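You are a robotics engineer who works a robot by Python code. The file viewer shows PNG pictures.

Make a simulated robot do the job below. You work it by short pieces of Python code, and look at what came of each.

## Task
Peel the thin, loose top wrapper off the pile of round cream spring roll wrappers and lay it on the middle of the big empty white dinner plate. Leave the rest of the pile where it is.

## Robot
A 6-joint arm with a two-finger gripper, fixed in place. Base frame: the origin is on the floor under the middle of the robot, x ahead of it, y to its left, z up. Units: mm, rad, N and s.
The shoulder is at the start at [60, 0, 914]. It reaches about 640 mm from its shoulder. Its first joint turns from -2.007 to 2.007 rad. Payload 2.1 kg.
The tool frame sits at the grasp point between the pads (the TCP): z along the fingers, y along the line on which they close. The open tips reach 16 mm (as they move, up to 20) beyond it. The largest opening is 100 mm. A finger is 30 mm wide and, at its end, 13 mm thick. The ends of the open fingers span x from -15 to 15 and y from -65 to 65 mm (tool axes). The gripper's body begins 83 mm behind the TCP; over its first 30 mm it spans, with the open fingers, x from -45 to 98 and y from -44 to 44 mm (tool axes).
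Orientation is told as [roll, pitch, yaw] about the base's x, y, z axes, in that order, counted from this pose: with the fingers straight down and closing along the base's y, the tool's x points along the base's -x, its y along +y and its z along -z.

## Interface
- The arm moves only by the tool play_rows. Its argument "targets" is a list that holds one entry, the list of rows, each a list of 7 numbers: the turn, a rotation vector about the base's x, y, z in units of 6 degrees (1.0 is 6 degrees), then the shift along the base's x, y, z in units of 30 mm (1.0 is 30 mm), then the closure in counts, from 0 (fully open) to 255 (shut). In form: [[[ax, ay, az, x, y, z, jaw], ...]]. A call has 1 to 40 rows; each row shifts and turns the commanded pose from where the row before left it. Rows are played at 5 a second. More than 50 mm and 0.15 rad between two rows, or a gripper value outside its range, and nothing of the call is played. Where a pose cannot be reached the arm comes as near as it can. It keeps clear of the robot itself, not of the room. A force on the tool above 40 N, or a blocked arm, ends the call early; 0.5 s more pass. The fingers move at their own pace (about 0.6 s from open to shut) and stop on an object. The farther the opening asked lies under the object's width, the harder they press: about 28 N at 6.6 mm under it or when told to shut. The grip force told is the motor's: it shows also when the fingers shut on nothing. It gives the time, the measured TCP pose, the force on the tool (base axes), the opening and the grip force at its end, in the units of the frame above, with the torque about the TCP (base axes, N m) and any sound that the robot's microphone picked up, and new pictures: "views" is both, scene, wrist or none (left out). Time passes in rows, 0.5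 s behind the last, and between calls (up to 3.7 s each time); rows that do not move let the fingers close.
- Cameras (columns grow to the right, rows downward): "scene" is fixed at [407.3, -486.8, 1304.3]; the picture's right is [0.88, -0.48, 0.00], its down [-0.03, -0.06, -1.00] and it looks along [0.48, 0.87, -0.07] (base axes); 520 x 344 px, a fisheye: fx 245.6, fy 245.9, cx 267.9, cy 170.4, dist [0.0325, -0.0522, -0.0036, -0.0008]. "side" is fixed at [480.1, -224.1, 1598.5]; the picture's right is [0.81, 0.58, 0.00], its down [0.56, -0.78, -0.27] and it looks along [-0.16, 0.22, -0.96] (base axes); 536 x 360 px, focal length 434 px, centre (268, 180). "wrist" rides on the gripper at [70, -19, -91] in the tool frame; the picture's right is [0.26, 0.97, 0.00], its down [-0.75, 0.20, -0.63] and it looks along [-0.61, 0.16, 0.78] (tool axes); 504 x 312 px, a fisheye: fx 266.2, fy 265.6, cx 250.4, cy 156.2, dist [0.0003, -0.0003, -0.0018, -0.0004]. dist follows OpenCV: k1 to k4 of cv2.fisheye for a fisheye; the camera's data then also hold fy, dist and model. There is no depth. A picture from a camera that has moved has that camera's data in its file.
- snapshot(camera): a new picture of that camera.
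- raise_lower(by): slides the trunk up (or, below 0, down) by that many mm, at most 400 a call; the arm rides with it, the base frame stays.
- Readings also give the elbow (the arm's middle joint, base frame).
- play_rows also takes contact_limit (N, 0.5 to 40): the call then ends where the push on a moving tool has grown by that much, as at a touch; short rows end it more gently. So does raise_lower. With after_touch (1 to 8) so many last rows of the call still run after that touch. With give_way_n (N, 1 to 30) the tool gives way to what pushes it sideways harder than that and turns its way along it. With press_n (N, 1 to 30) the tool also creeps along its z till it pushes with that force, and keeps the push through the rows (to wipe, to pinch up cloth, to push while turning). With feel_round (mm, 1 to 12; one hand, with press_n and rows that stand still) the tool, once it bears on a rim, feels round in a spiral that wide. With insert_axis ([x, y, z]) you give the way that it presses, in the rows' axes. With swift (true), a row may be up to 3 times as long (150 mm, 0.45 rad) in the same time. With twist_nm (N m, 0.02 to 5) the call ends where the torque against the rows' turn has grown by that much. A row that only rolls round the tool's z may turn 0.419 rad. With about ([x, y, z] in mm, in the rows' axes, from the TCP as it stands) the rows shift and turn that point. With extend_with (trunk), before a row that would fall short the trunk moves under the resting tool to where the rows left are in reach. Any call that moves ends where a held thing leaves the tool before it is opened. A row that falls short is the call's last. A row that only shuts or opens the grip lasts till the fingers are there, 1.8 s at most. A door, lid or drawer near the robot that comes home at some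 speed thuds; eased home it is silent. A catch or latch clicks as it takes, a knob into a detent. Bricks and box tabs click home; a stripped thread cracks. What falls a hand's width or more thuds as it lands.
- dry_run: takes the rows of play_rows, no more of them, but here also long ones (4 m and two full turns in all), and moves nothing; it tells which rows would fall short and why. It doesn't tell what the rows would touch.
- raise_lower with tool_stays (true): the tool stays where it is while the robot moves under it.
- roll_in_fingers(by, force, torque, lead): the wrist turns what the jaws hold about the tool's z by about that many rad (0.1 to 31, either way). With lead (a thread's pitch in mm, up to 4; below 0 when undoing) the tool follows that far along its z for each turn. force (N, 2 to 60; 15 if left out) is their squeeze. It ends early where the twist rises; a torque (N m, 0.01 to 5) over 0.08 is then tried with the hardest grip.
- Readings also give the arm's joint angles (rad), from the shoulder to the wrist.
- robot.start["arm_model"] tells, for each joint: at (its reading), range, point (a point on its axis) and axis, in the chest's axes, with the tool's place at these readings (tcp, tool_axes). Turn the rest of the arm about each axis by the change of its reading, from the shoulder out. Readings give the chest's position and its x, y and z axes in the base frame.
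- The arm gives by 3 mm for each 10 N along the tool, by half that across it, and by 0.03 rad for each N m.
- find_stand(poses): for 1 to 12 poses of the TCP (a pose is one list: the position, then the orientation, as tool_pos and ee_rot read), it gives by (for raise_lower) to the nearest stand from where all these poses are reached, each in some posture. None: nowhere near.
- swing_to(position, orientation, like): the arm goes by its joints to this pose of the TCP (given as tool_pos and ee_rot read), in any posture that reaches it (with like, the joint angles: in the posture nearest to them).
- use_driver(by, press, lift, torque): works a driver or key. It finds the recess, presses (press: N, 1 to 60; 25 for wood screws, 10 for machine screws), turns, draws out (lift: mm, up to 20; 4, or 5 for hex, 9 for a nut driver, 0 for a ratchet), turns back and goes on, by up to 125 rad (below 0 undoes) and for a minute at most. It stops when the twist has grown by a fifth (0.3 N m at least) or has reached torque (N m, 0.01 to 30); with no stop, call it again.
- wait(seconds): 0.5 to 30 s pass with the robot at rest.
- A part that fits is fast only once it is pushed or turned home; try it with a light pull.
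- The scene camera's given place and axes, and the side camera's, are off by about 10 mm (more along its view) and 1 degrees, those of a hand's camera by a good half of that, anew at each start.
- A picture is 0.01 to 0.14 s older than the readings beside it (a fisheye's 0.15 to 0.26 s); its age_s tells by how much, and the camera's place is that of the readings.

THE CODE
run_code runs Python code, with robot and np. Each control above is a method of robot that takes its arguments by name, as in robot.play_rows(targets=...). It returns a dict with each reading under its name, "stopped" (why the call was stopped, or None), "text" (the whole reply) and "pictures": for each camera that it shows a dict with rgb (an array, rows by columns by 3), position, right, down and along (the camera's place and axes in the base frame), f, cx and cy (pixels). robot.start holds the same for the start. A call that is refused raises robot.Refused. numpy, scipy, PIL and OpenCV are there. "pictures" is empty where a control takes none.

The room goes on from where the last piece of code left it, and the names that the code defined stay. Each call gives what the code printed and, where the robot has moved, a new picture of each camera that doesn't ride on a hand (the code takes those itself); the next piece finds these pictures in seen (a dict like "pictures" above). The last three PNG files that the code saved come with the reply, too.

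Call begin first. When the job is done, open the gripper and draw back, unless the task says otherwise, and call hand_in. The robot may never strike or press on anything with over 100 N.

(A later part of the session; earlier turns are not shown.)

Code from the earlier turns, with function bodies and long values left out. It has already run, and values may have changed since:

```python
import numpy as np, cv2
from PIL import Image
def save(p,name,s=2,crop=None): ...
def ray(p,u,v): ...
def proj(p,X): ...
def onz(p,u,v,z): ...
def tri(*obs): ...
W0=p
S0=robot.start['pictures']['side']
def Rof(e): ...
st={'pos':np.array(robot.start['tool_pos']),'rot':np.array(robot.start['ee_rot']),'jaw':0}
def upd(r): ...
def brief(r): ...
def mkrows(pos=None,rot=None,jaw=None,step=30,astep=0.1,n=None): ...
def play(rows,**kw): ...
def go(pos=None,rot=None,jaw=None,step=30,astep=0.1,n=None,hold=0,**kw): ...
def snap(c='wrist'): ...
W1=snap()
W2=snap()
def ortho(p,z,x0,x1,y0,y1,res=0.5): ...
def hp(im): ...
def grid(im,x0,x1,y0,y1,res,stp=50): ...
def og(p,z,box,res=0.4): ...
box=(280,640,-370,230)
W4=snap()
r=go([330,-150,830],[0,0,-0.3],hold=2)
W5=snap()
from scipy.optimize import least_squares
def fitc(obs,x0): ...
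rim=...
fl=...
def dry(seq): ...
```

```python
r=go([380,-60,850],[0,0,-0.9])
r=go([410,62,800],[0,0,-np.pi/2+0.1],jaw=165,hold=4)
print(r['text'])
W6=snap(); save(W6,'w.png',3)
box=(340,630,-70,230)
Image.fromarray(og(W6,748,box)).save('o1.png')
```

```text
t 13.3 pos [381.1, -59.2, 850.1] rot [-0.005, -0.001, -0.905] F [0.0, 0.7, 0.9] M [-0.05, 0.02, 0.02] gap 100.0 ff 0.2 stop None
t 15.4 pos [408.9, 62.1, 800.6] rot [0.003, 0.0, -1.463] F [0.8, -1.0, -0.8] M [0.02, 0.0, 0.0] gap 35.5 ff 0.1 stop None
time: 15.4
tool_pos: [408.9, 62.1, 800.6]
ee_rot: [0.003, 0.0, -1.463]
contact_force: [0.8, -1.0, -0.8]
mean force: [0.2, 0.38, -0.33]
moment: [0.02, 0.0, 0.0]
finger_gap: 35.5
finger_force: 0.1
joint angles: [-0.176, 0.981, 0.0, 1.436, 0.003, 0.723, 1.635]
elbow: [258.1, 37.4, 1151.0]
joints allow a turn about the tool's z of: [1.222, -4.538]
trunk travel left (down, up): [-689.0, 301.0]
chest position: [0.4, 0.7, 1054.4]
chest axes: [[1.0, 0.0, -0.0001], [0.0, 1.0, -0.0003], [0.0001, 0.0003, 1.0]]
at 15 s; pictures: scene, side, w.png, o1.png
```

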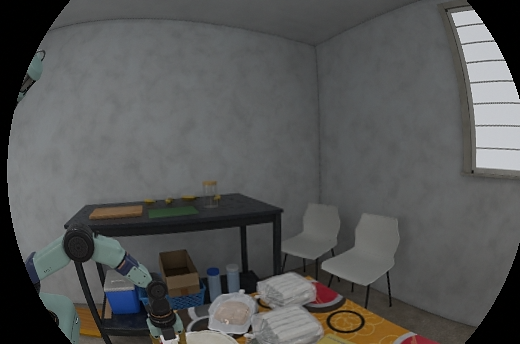

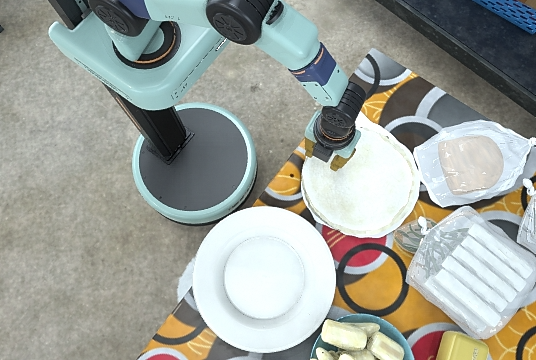

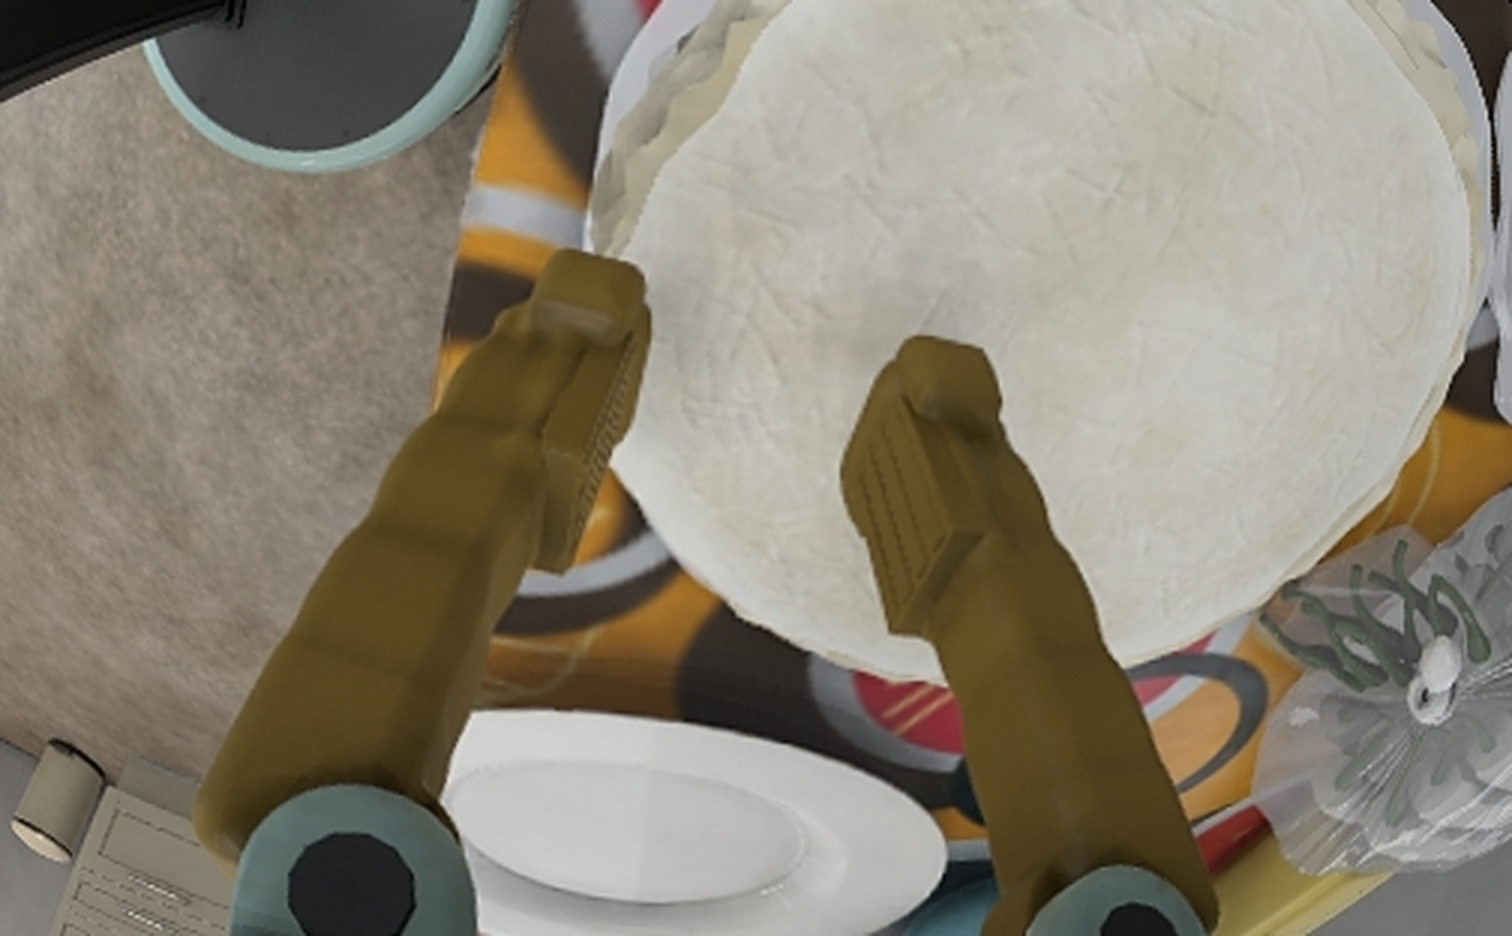

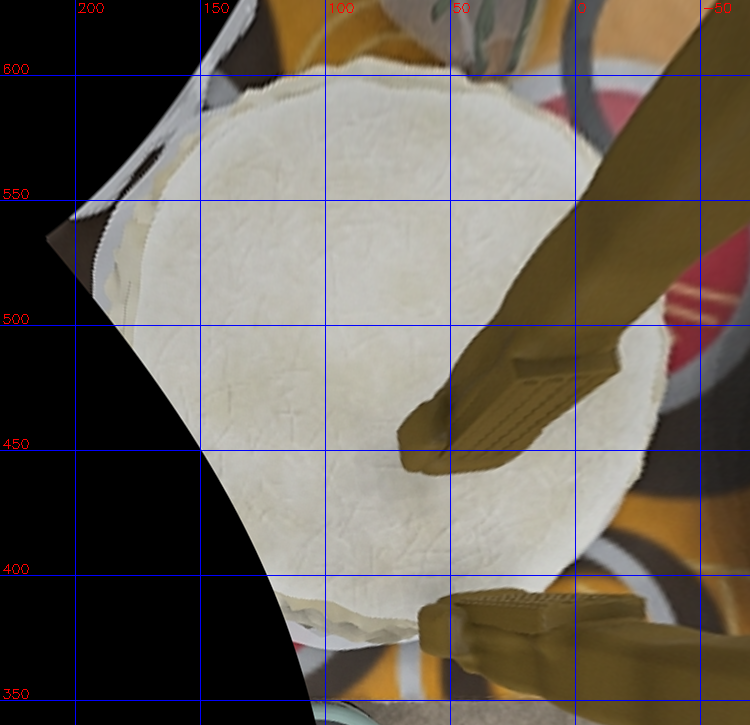

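```python
YAW=-np.pi/2+0.1
r=go([413,62,780],[0,0,YAW],hold=3)
r=go([413,62,760],[0,0,YAW],step=1.5,contact_limit=2.5)
print(r['text'])
W7=snap(); save(W7,'w.png',3)
r=robot.wait(seconds=1); print(r['text']); upd(r)
```

```text
t 16.3 pos [413.5, 62.1, 778.2] rot [0.001, 0.001, -1.472] F [-0.4, -0.2, 0.1] M [0.02, -0.03, 0.01] gap 35.5 ff 0.0 stop None
t 18.0 pos [412.9, 62.6, 773.3] rot [0.001, 0.001, -1.472] F [-0.5, 1.1, -0.1] M [0.01, 0.02, -0.01] gap 35.5 ff 0.2 stop stopped in row 6: the force on the tool changed by as much as was asked; the commanded pose now lies on the row's line, as far along as the tool got
time: 18.0
tool_pos: [412.9, 62.6, 773.3]
ee_rot: [0.001, 0.001, -1.472]
contact_force: [-0.5, 1.1, -0.1]
moment: [0.01, 0.02, -0.01]
finger_gap: 35.5
finger_force: 0.2
joint angles: [-0.175, 1.086, 0.0, 1.365, 0.003, 0.689, 1.642]
elbow: [264.2, 35.5, 1129.6]
joints allow a turn about the tool's z of: [1.222, -4.538]
trunk travel left (down, up): [-689.0, 301.0]
chest position: [0.2, 0.6, 1054.4]
chest axes: [[1.0, 0.0, 0.0001], [0.0, 1.0, -0.0001], [-0.0001, 0.0001, 1.0]]
stopped in row 6: the force on the tool changed by as much as was asked; the commanded pose now lies on the row's line, as far along as the tool got
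time: 19.1
tool_pos: [412.9, 61.7, 773.9]
ee_rot: [0.001, 0.001, -1.472]
contact_force: [0.2, -0.5, 0.3]
mean force: [0.03, 0.31, 0.51]
moment: [0.0, 0.02, 0.03]
finger_gap: 35.5
finger_force: 0.0
joint angles: [-0.171, 1.084, 0.0, 1.37, 0.003, 0.686, 1.641]
elbow: [263.4, 34.2, 1131.2]
trunk travel left (down, up): [-689.0, 301.0]
chest position: [0.3, 0.6, 1054.4]
chest axes: [[1.0, 0.0, 0.0], [0.0, 1.0, -0.0002], [0.0, 0.0002, 1.0]]
at 19 s; pictures: scene, side, w.png
```

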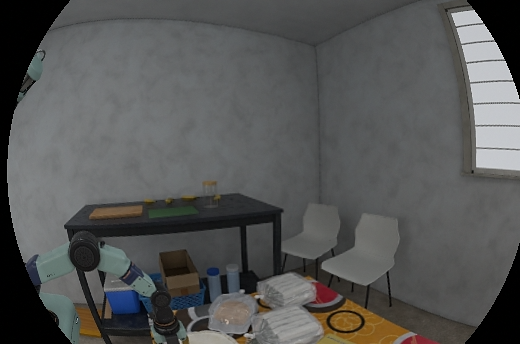

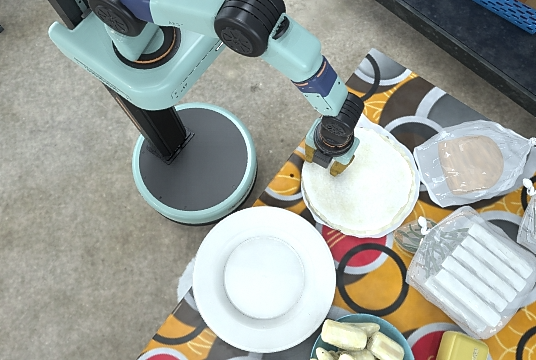

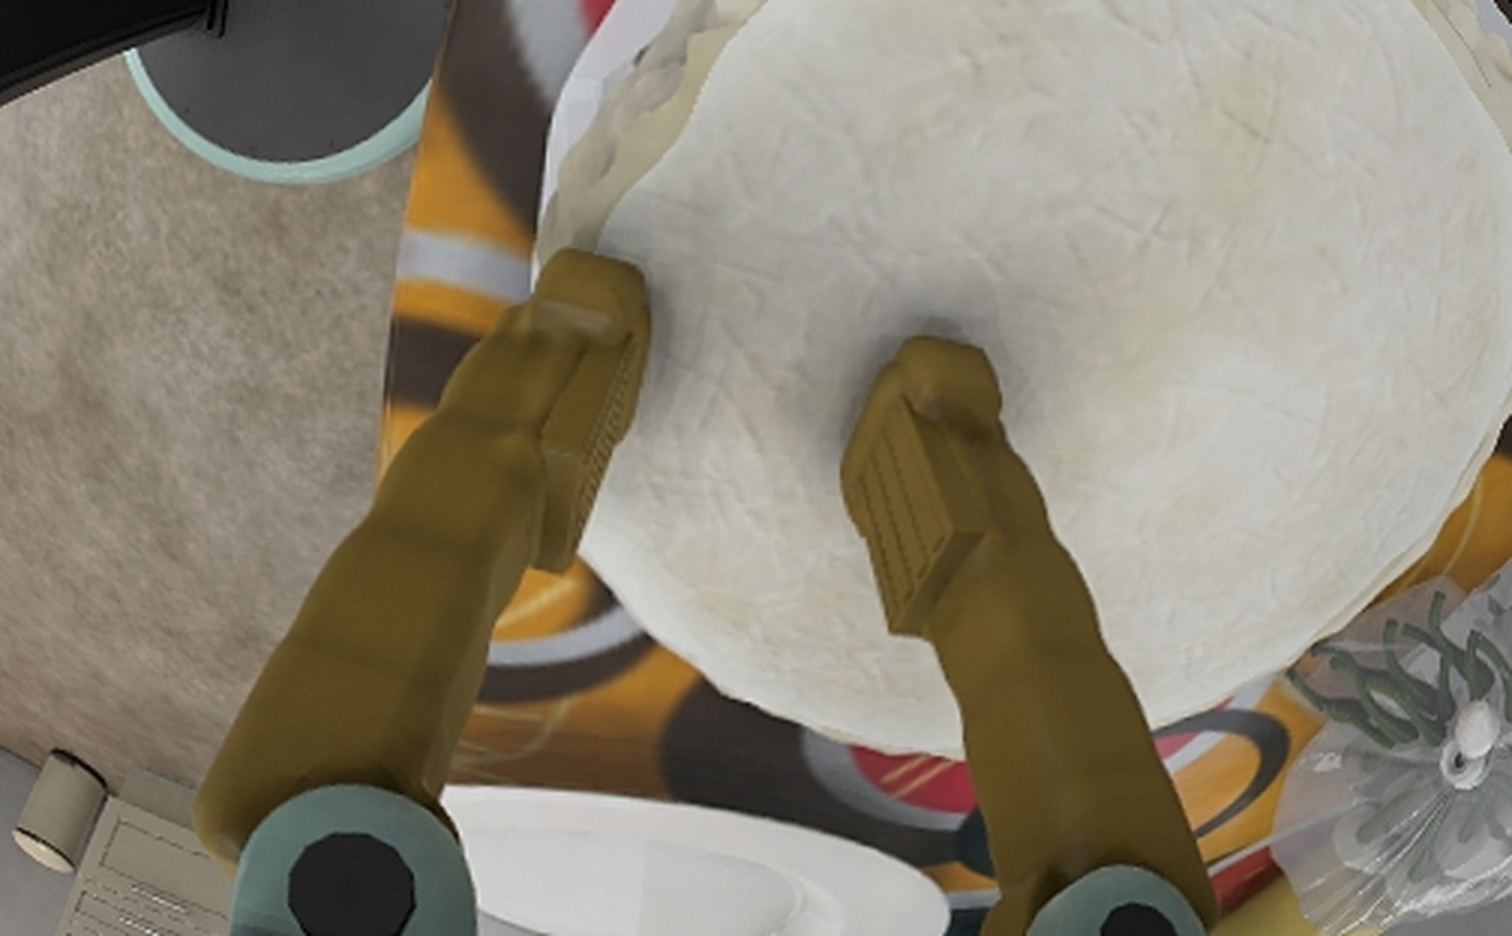

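```python
r=play([[0]*6+[165]]*10,press_n=3)
print(r['text'])
W8=snap(); save(W8,'w.png',3)
```

```text
t 21.3 pos [412.9, 62.0, 773.8] rot [0.001, 0.001, -1.472] F [-0.1, 0.0, 1.4] M [0.07, 0.02, 0.0] gap 35.5 ff 0.0 stop None
time: 21.3
tool_pos: [412.9, 62.0, 773.8]
ee_rot: [0.001, 0.001, -1.472]
contact_force: [-0.1, 0.0, 1.4]
mean force: [0.23, 0.08, 2.88]
moment: [0.07, 0.02, 0.0]
finger_gap: 35.5
finger_force: 0.0
joint angles: [-0.173, 1.086, 0.0, 1.367, 0.003, 0.686, 1.641]
elbow: [264.5, 39.0, 1128.8]
joints allow a turn about the tool's z of: [1.222, -4.538]
trunk travel left (down, up): [-689.0, 301.0]
chest position: [-0.0, 0.5, 1054.4]
chest axes: [[1.0, 0.0, 0.0003], [0.0, 1.0, -0.0001], [-0.0003, 0.0001, 1.0]]
at 21 s; pictures: scene, side, w.png
```

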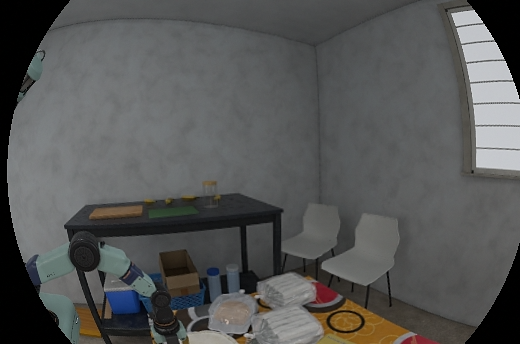

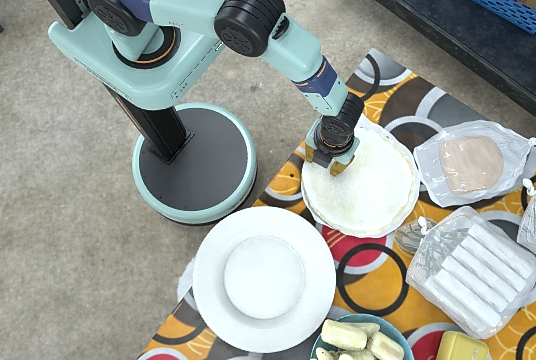

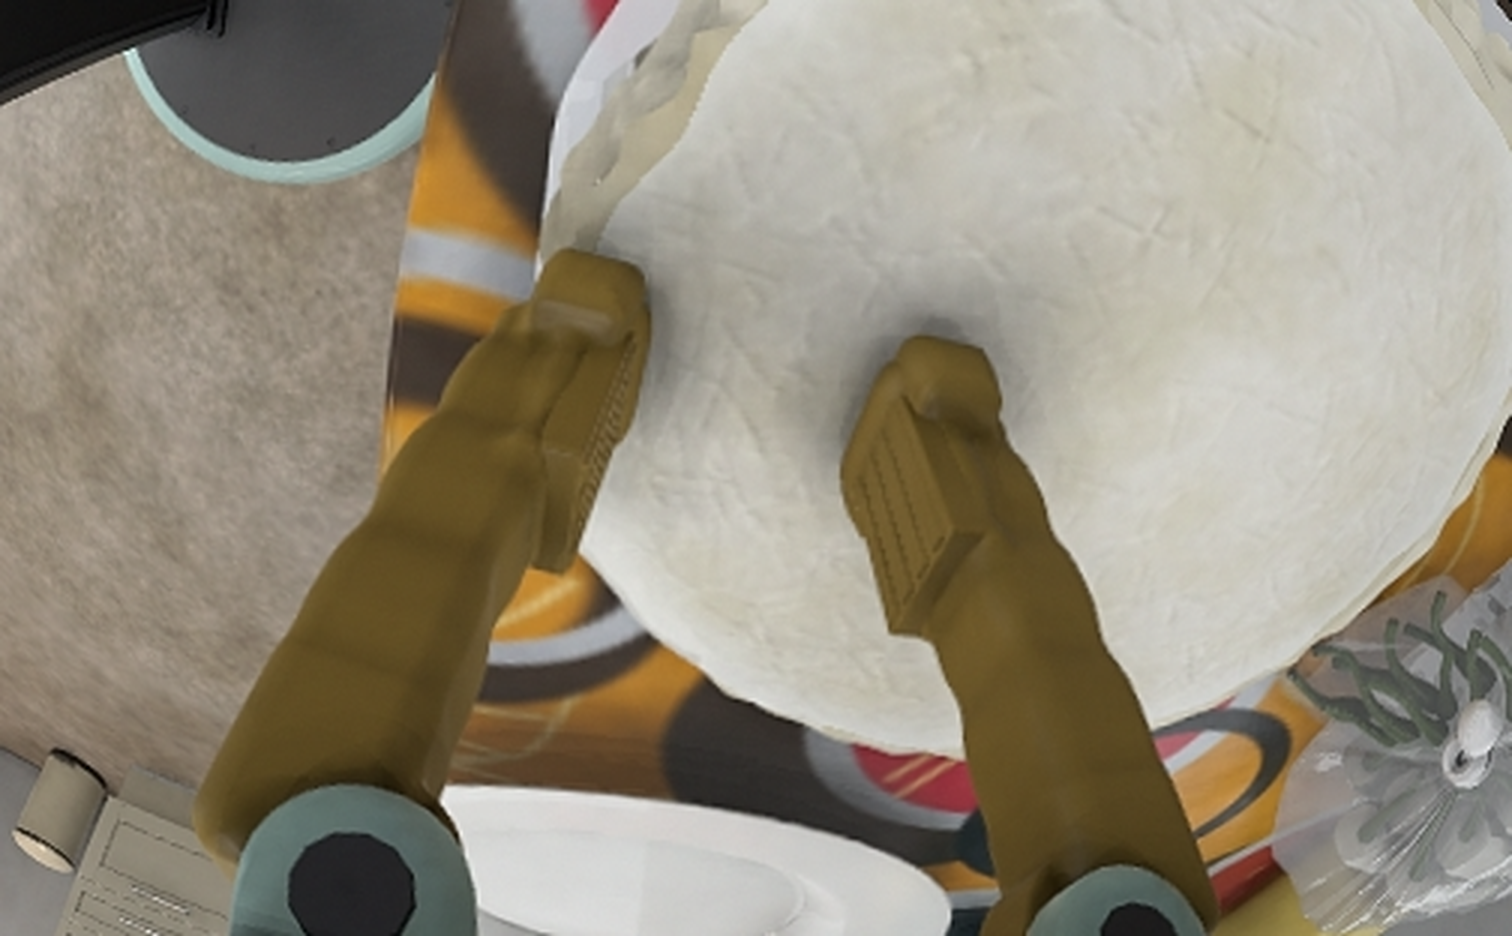

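```python
rows=[[0]*6+[j] for j in (165,165,180,195,210,225,240,255,255,255,255)]
r=play(rows,press_n=3.5)
print(r['text'])
W9=snap(); save(W9,'w.png',3)
```

```text
t 34.9 pos [413.0, 61.5, 770.0] rot [0.001, -0.001, -1.47] F [0.2, 0.1, 3.3] M [-0.01, -0.03, -0.02] gap 0.3 ff 26.3 stop None
time: 34.9
tool_pos: [413.0, 61.5, 770.0]
ee_rot: [0.001, -0.001, -1.47]
contact_force: [0.2, 0.1, 3.3]
mean force: [0.39, -0.17, 3.15]
moment: [-0.01, -0.03, -0.02]
finger_gap: 0.3
finger_force: 26.3
joint angles: [-0.175, 1.098, 0.0, 1.361, 0.0, 0.681, 1.646]
elbow: [265.9, 35.9, 1130.2]
joints allow a turn about the tool's z of: [1.222, -4.538]
trunk travel left (down, up): [-689.0, 301.0]
chest position: [-0.0, 0.5, 1054.4]
chest axes: [[1.0, 0.0, 0.0003], [0.0, 1.0, -0.0001], [-0.0003, 0.0001, 1.0]]
at 35 s; pictures: scene, side, w.png
```

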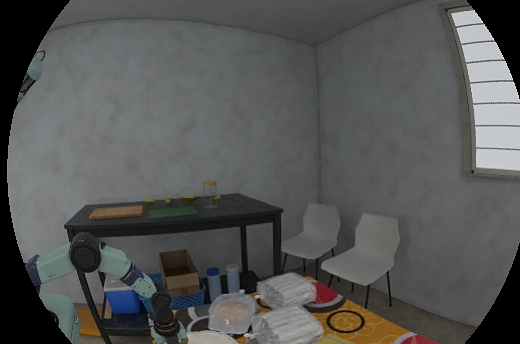

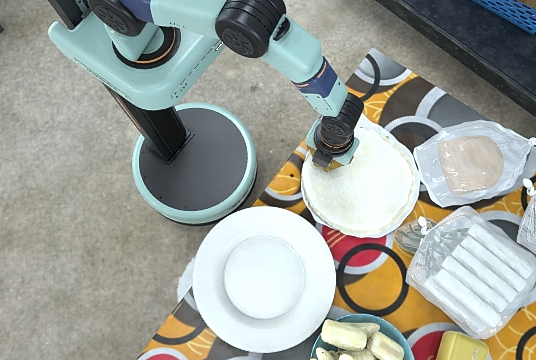

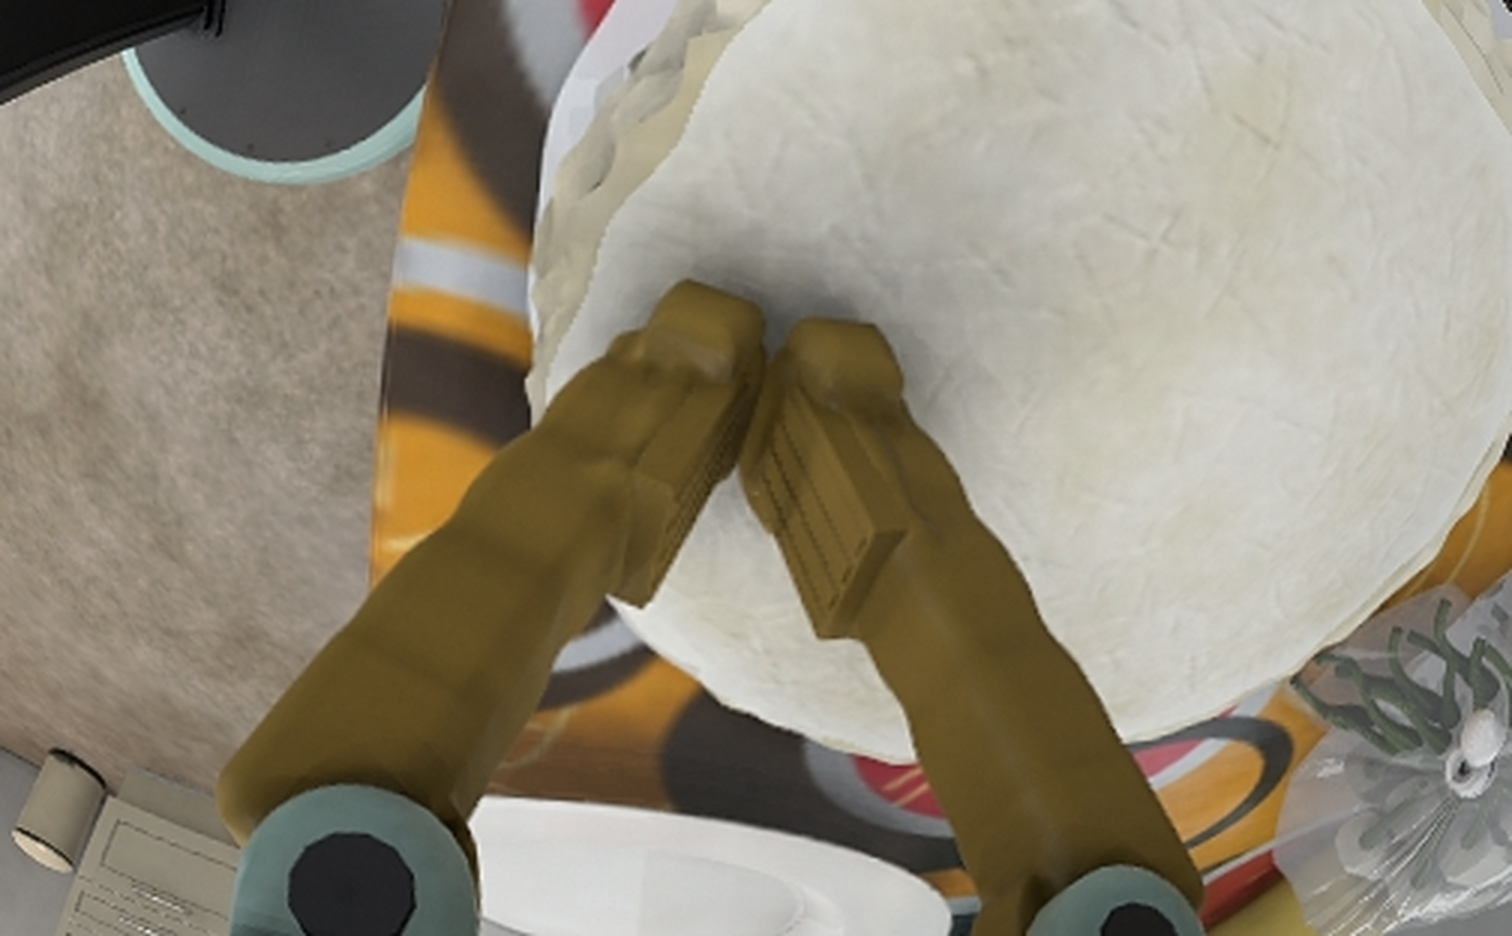

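```python
r=go([413,62,786],[0,0,YAW],step=3,hold=3)
W10=snap(); save(W10,'w.png',3)
```

```text
t 36.8 pos [413.2, 62.4, 784.2] rot [0.001, -0.001, -1.47] F [-0.3, -0.6, -0.5] M [0.05, 0.0, 0.05] gap 0.3 ff 26.5 stop None
at 37 s; pictures: scene, side, w.png
```

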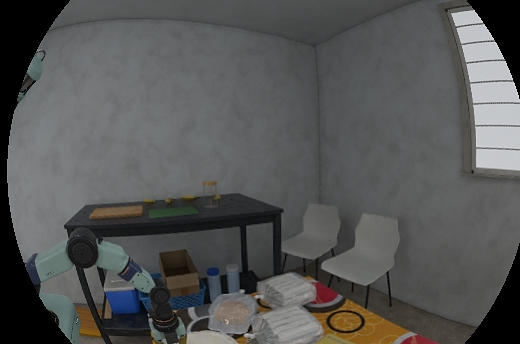

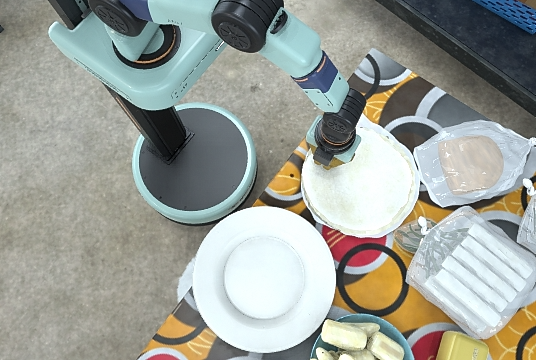

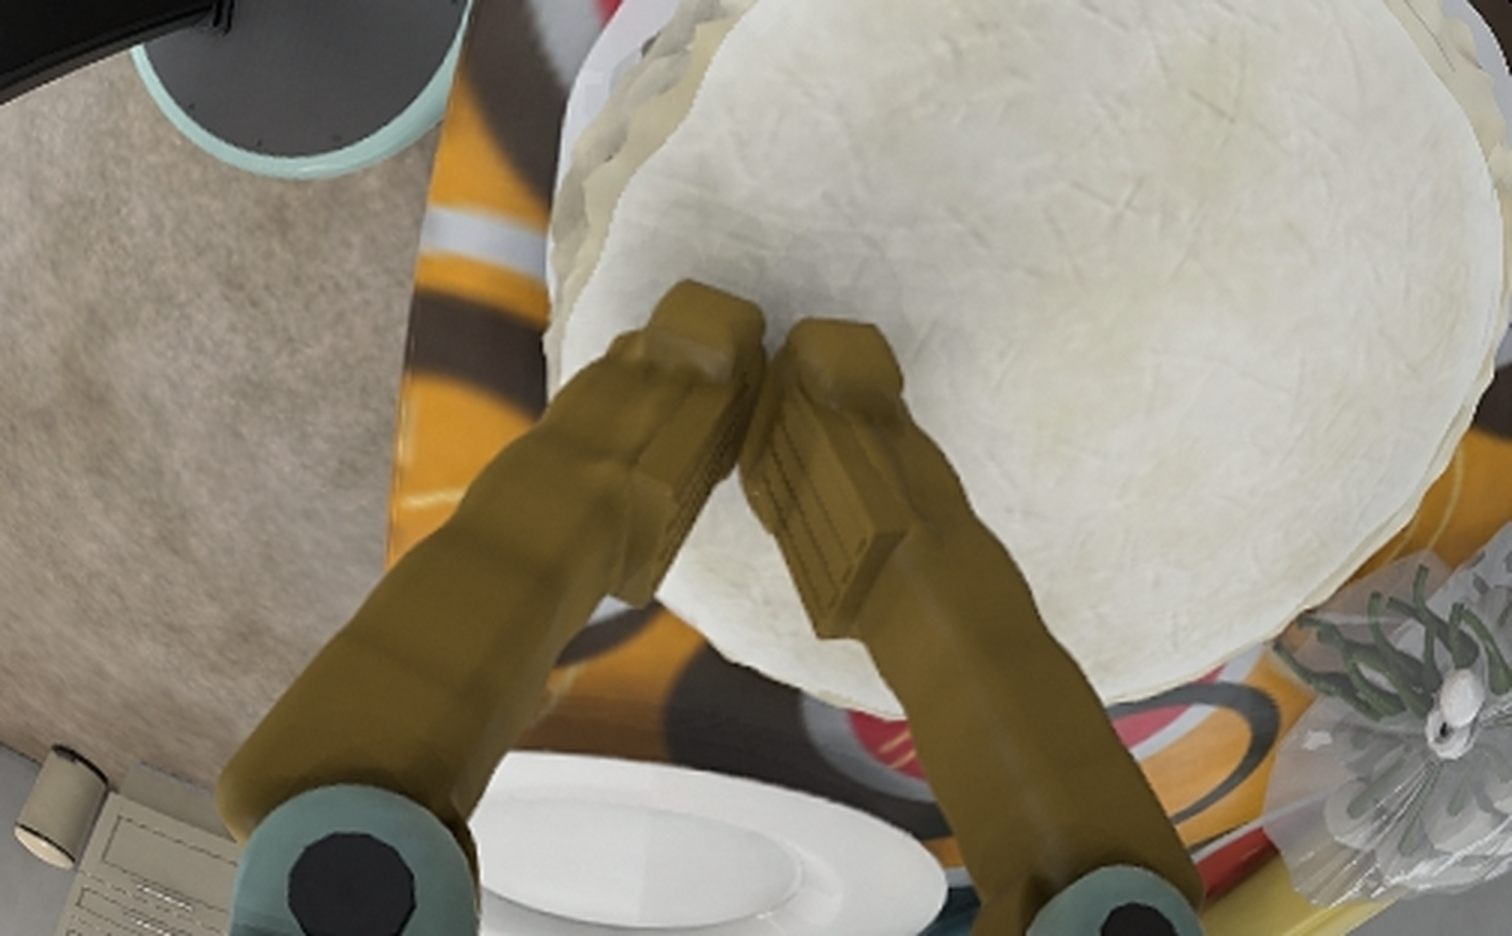

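```python
r=go([417,62,786],[0,0,YAW],jaw=150,hold=2)
r=go([417,62,776],[0,0,YAW],step=3,hold=2)
r=play([[0]*6+[150]]*12,press_n=12)
W11=snap(); save(W11,'w1.png',3)
r=play([[0]*6+[150]]*2+[[0]*6+[255]]*2,press_n=12)
print(r['text'])
W12=snap(); save(W12,'w2.png',3)
```

```text
t 37.6 pos [416.9, 62.7, 786.5] rot [-0.007, 0.004, -1.478] F [0.2, 0.5, -0.9] M [-0.02, 0.02, 0.0] gap 41.1 ff 0.0 stop None
t 38.9 pos [416.8, 60.7, 775.8] rot [0.0, 0.0, -1.468] F [-0.7, 0.3, 0.2] M [0.03, 0.02, -0.02] gap 41.1 ff 0.1 stop None
t 41.7 pos [416.2, 61.7, 773.1] rot [0.001, 0.0, -1.468] F [0.4, -0.6, 9.3] M [-0.03, 0.07, -0.04] gap 41.1 ff 0.1 stop None
t 47.5 pos [416.3, 61.0, 769.3] rot [0.007, 0.0, -1.47] F [-0.1, -0.4, 12.1] M [-0.01, 0.07, -0.01] gap 0.0 ff 0.5 stop None
time: 47.5
tool_pos: [416.3, 61.0, 769.3]
ee_rot: [0.007, 0.0, -1.47]
contact_force: [-0.1, -0.4, 12.1]
mean force: [-0.5, -0.3, 11.51]
moment: [-0.01, 0.07, -0.01]
finger_gap: 0.0
finger_force: 0.5
joint angles: [-0.169, 1.114, 0.0, 1.33, -0.002, 0.695, 1.641]
elbow: [266.5, 33.5, 1124.0]
joints allow a turn about the tool's z of: [1.396, -4.538]
trunk travel left (down, up): [-689.0, 301.0]
chest position: [-1.4, 0.3, 1054.2]
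chest axes: [[1.0, 0.0, 0.0018], [0.0, 1.0, 0.0002], [-0.0018, -0.0002, 1.0]]
at 48 s; pictures: scene, side, w1.png, w2.png
```

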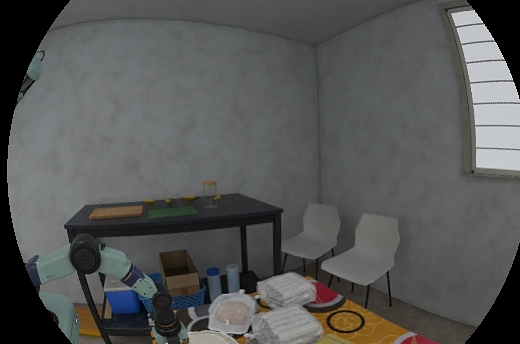

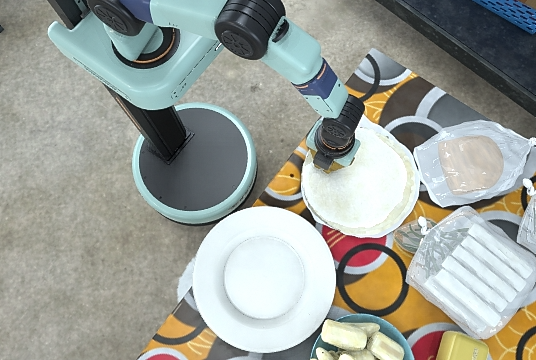

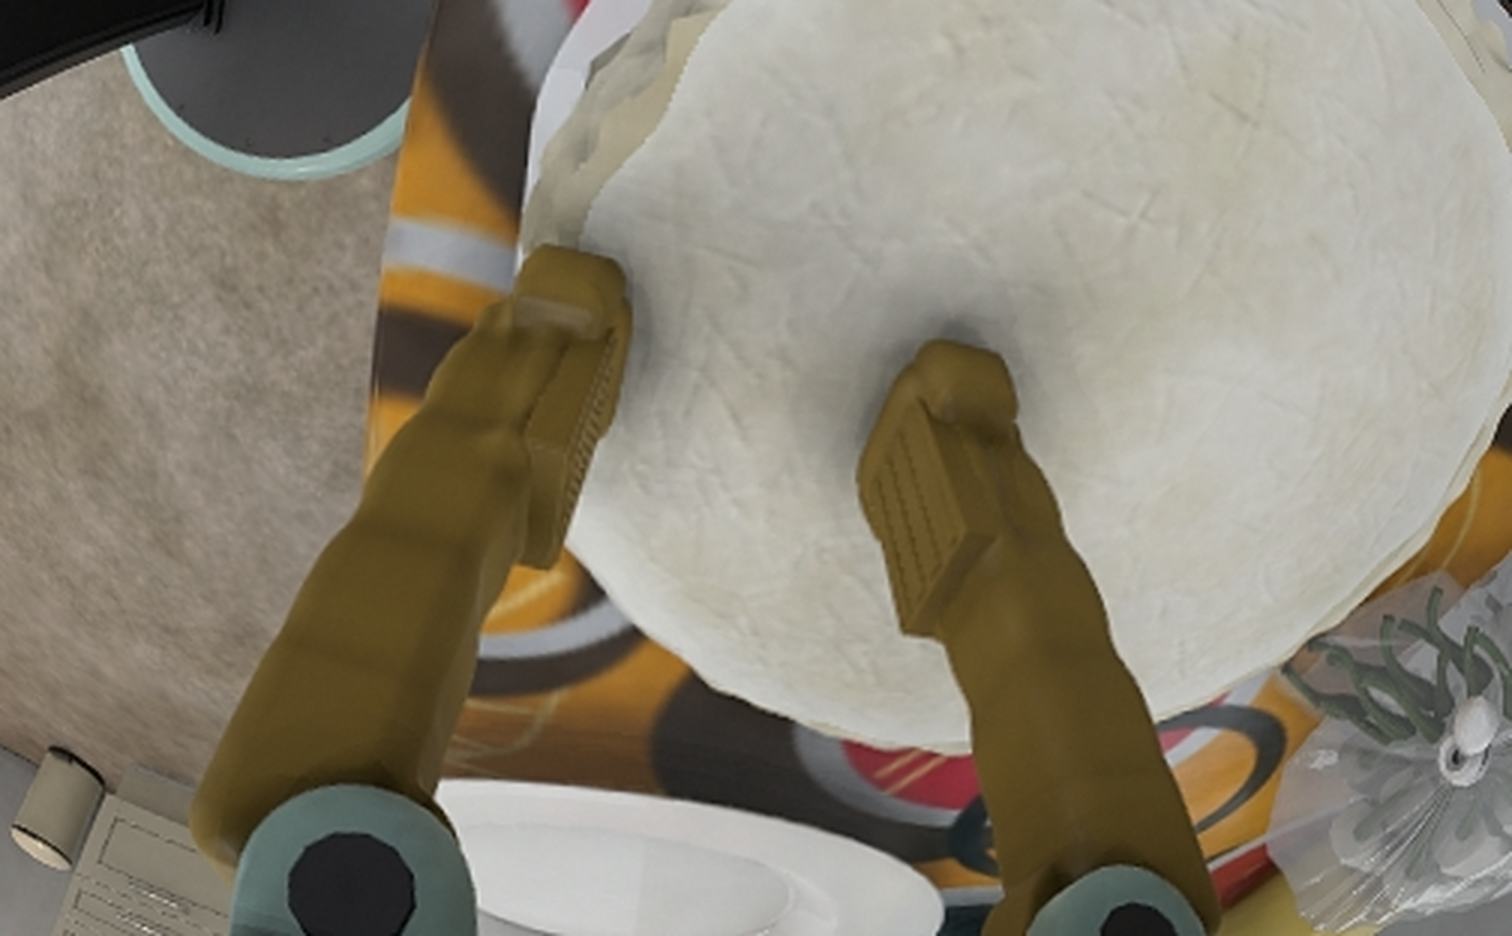

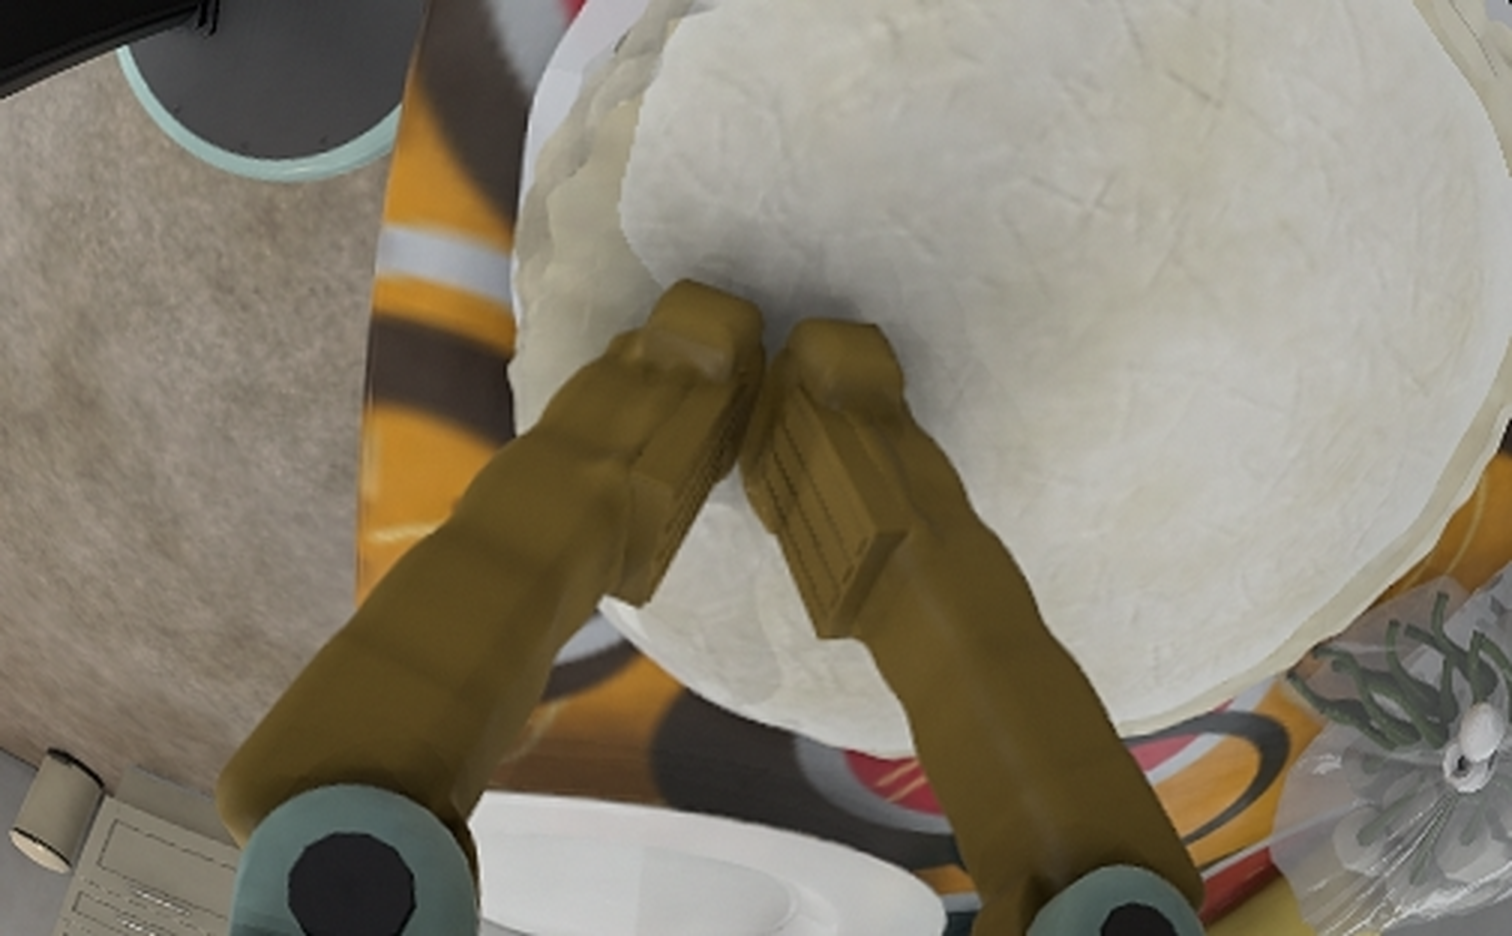

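```python
r=go([417,61.5,778],[0,0,YAW],step=2,hold=3)
W13=snap(); save(W13,'w1.png',3)
r=go([420,62,796],[0,0,YAW],step=3,hold=3)
W14=snap(); save(W14,'w2.png',3)
```

```text
t 49.2 pos [417.4, 61.0, 773.1] rot [0.005, 0.0, -1.47] F [0.0, 0.6, 0.2] M [-0.04, 0.01, 0.0] gap 0.0 ff 0.4 stop None
t 51.5 pos [419.8, 62.9, 797.1] rot [-0.009, -0.002, -1.47] F [-0.1, -0.2, 1.0] M [0.0, -0.03, -0.02] gap 0.0 ff 0.0 stop None
at 52 s; pictures: scene, side, w1.png, w2.png
```

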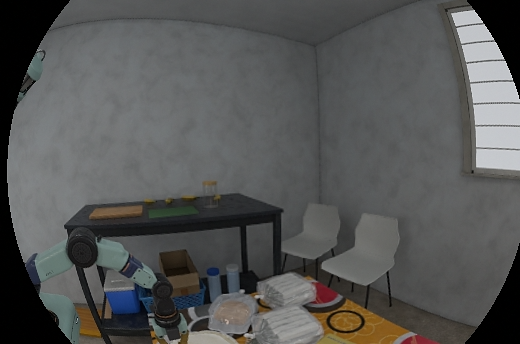

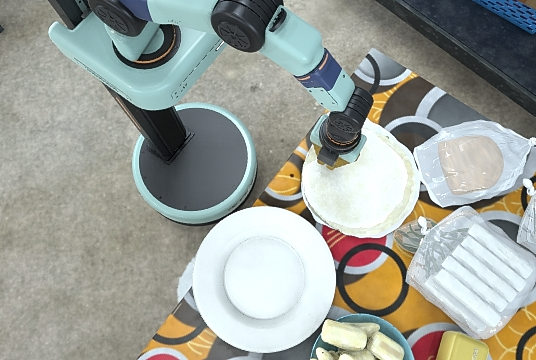

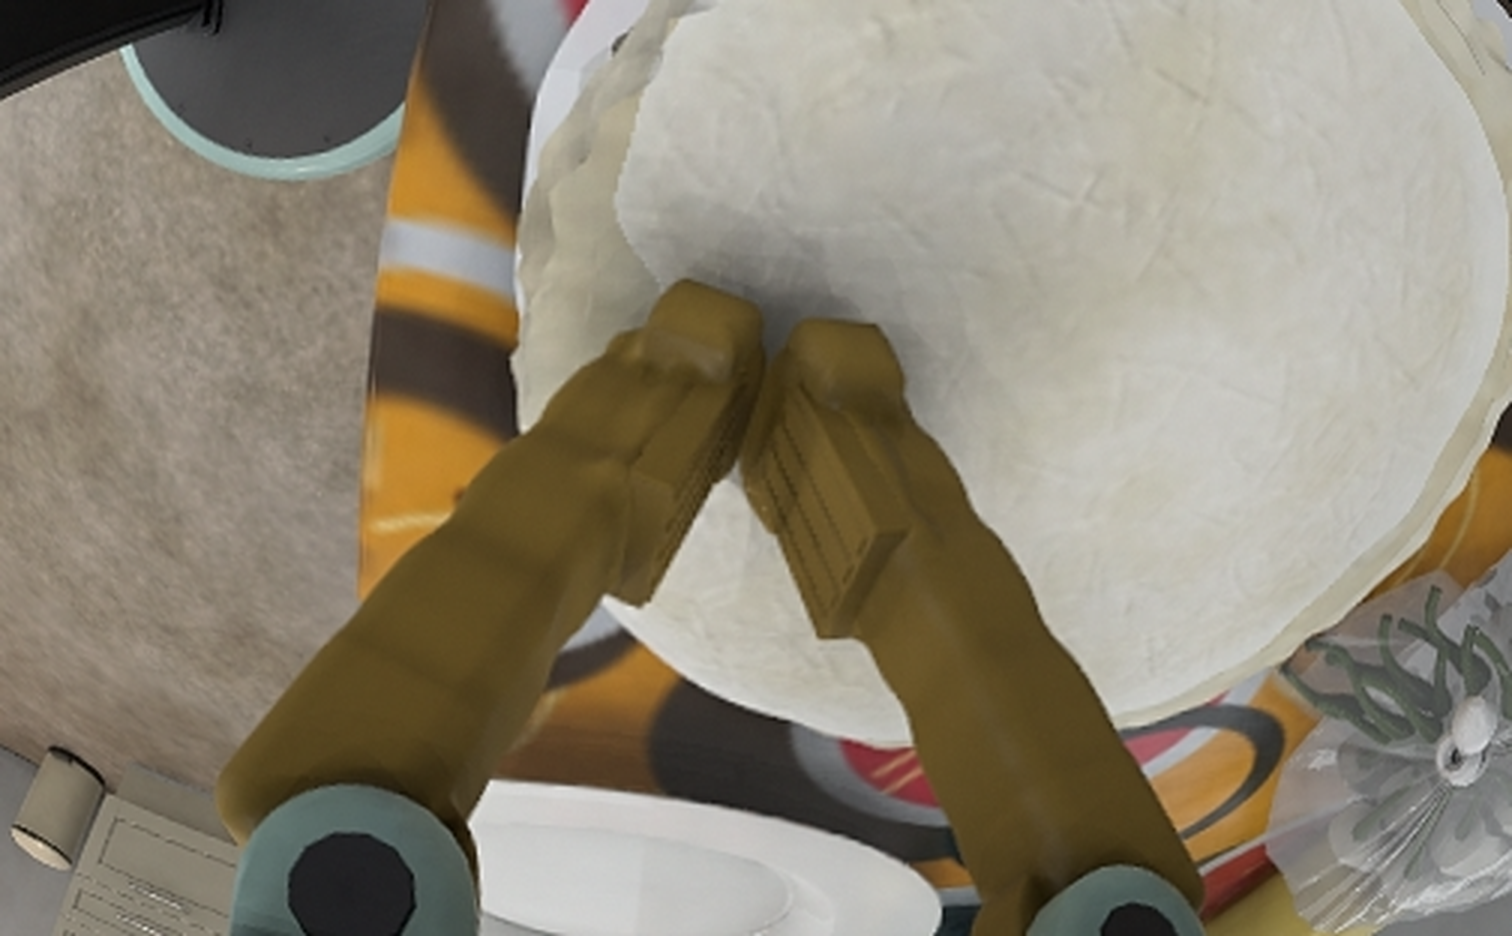

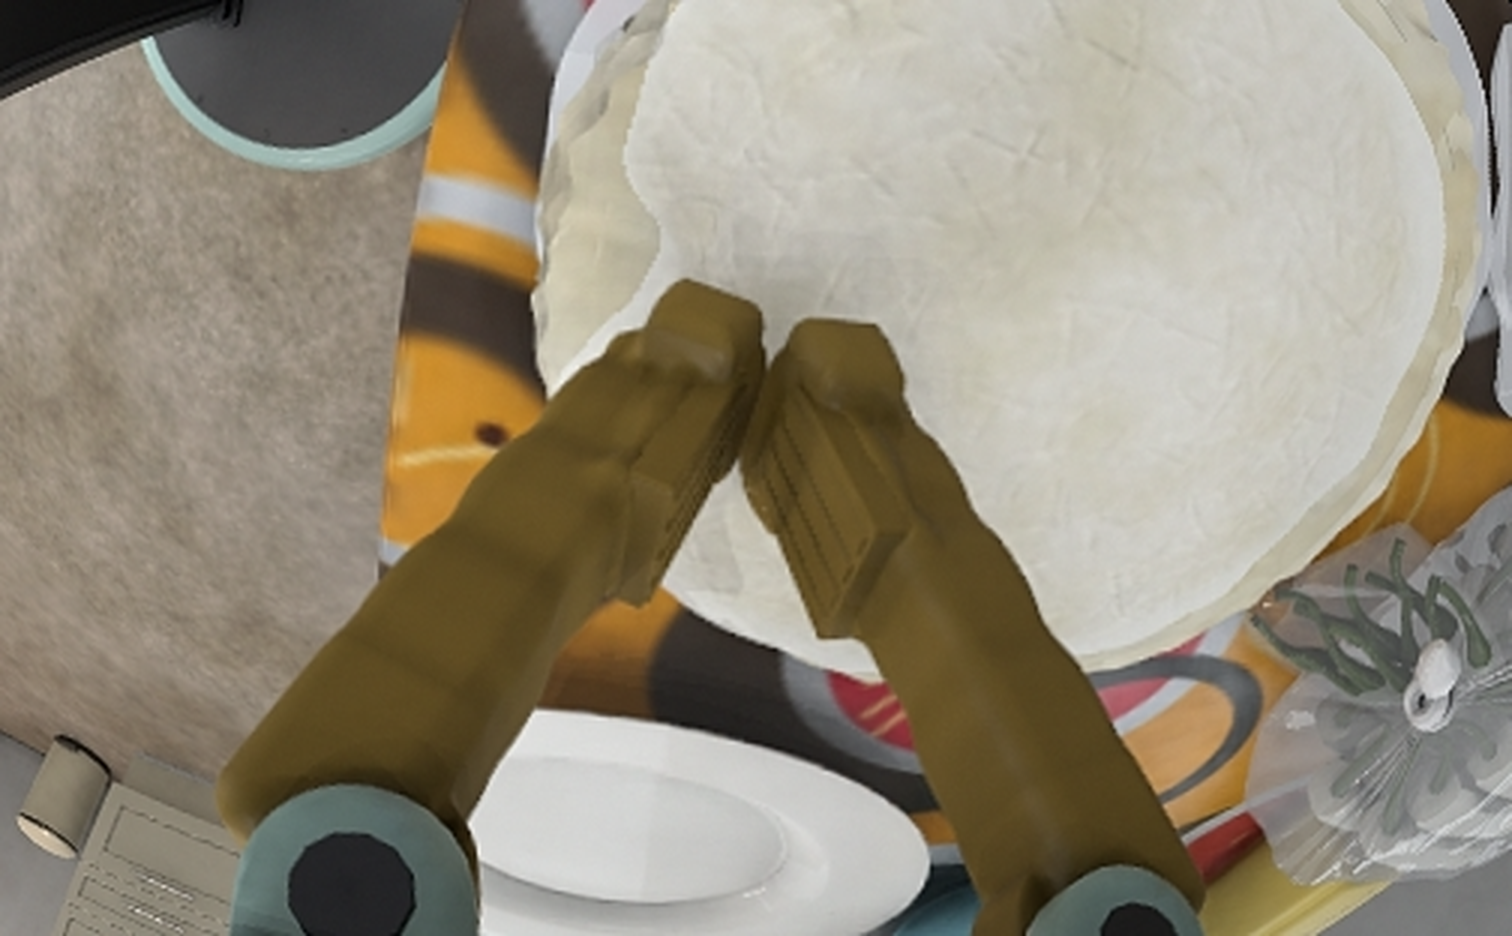

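```python
r=go([420,62,797],[0,0,YAW],jaw=0,hold=3)
W15=snap(); save(W15,'w1.png',3)
r=go([400,110,800],[0,0,YAW],hold=3)
W16=snap(); save(W16,'w2.png',3)
box=(350,530,-40,190)
Image.fromarray(np.hstack([og(W15,750,box,0.3),og(W16,750,box,0.3)])).save('o1.png')
```

```text
t 52.6 pos [420.1, 62.5, 796.6] rot [-0.001, -0.002, -1.471] F [-0.8, -0.2, -0.8] M [0.01, 0.01, -0.02] gap 99.7 ff 0.1 stop None
t 53.6 pos [400.6, 108.8, 800.4] rot [0.0, 0.003, -1.469] F [1.1, -0.4, 0.4] M [0.01, 0.01, 0.01] gap 99.7 ff 0.1 stop None
at 54 s; pictures: scene, side, w1.png, w2.png, o1.png
```

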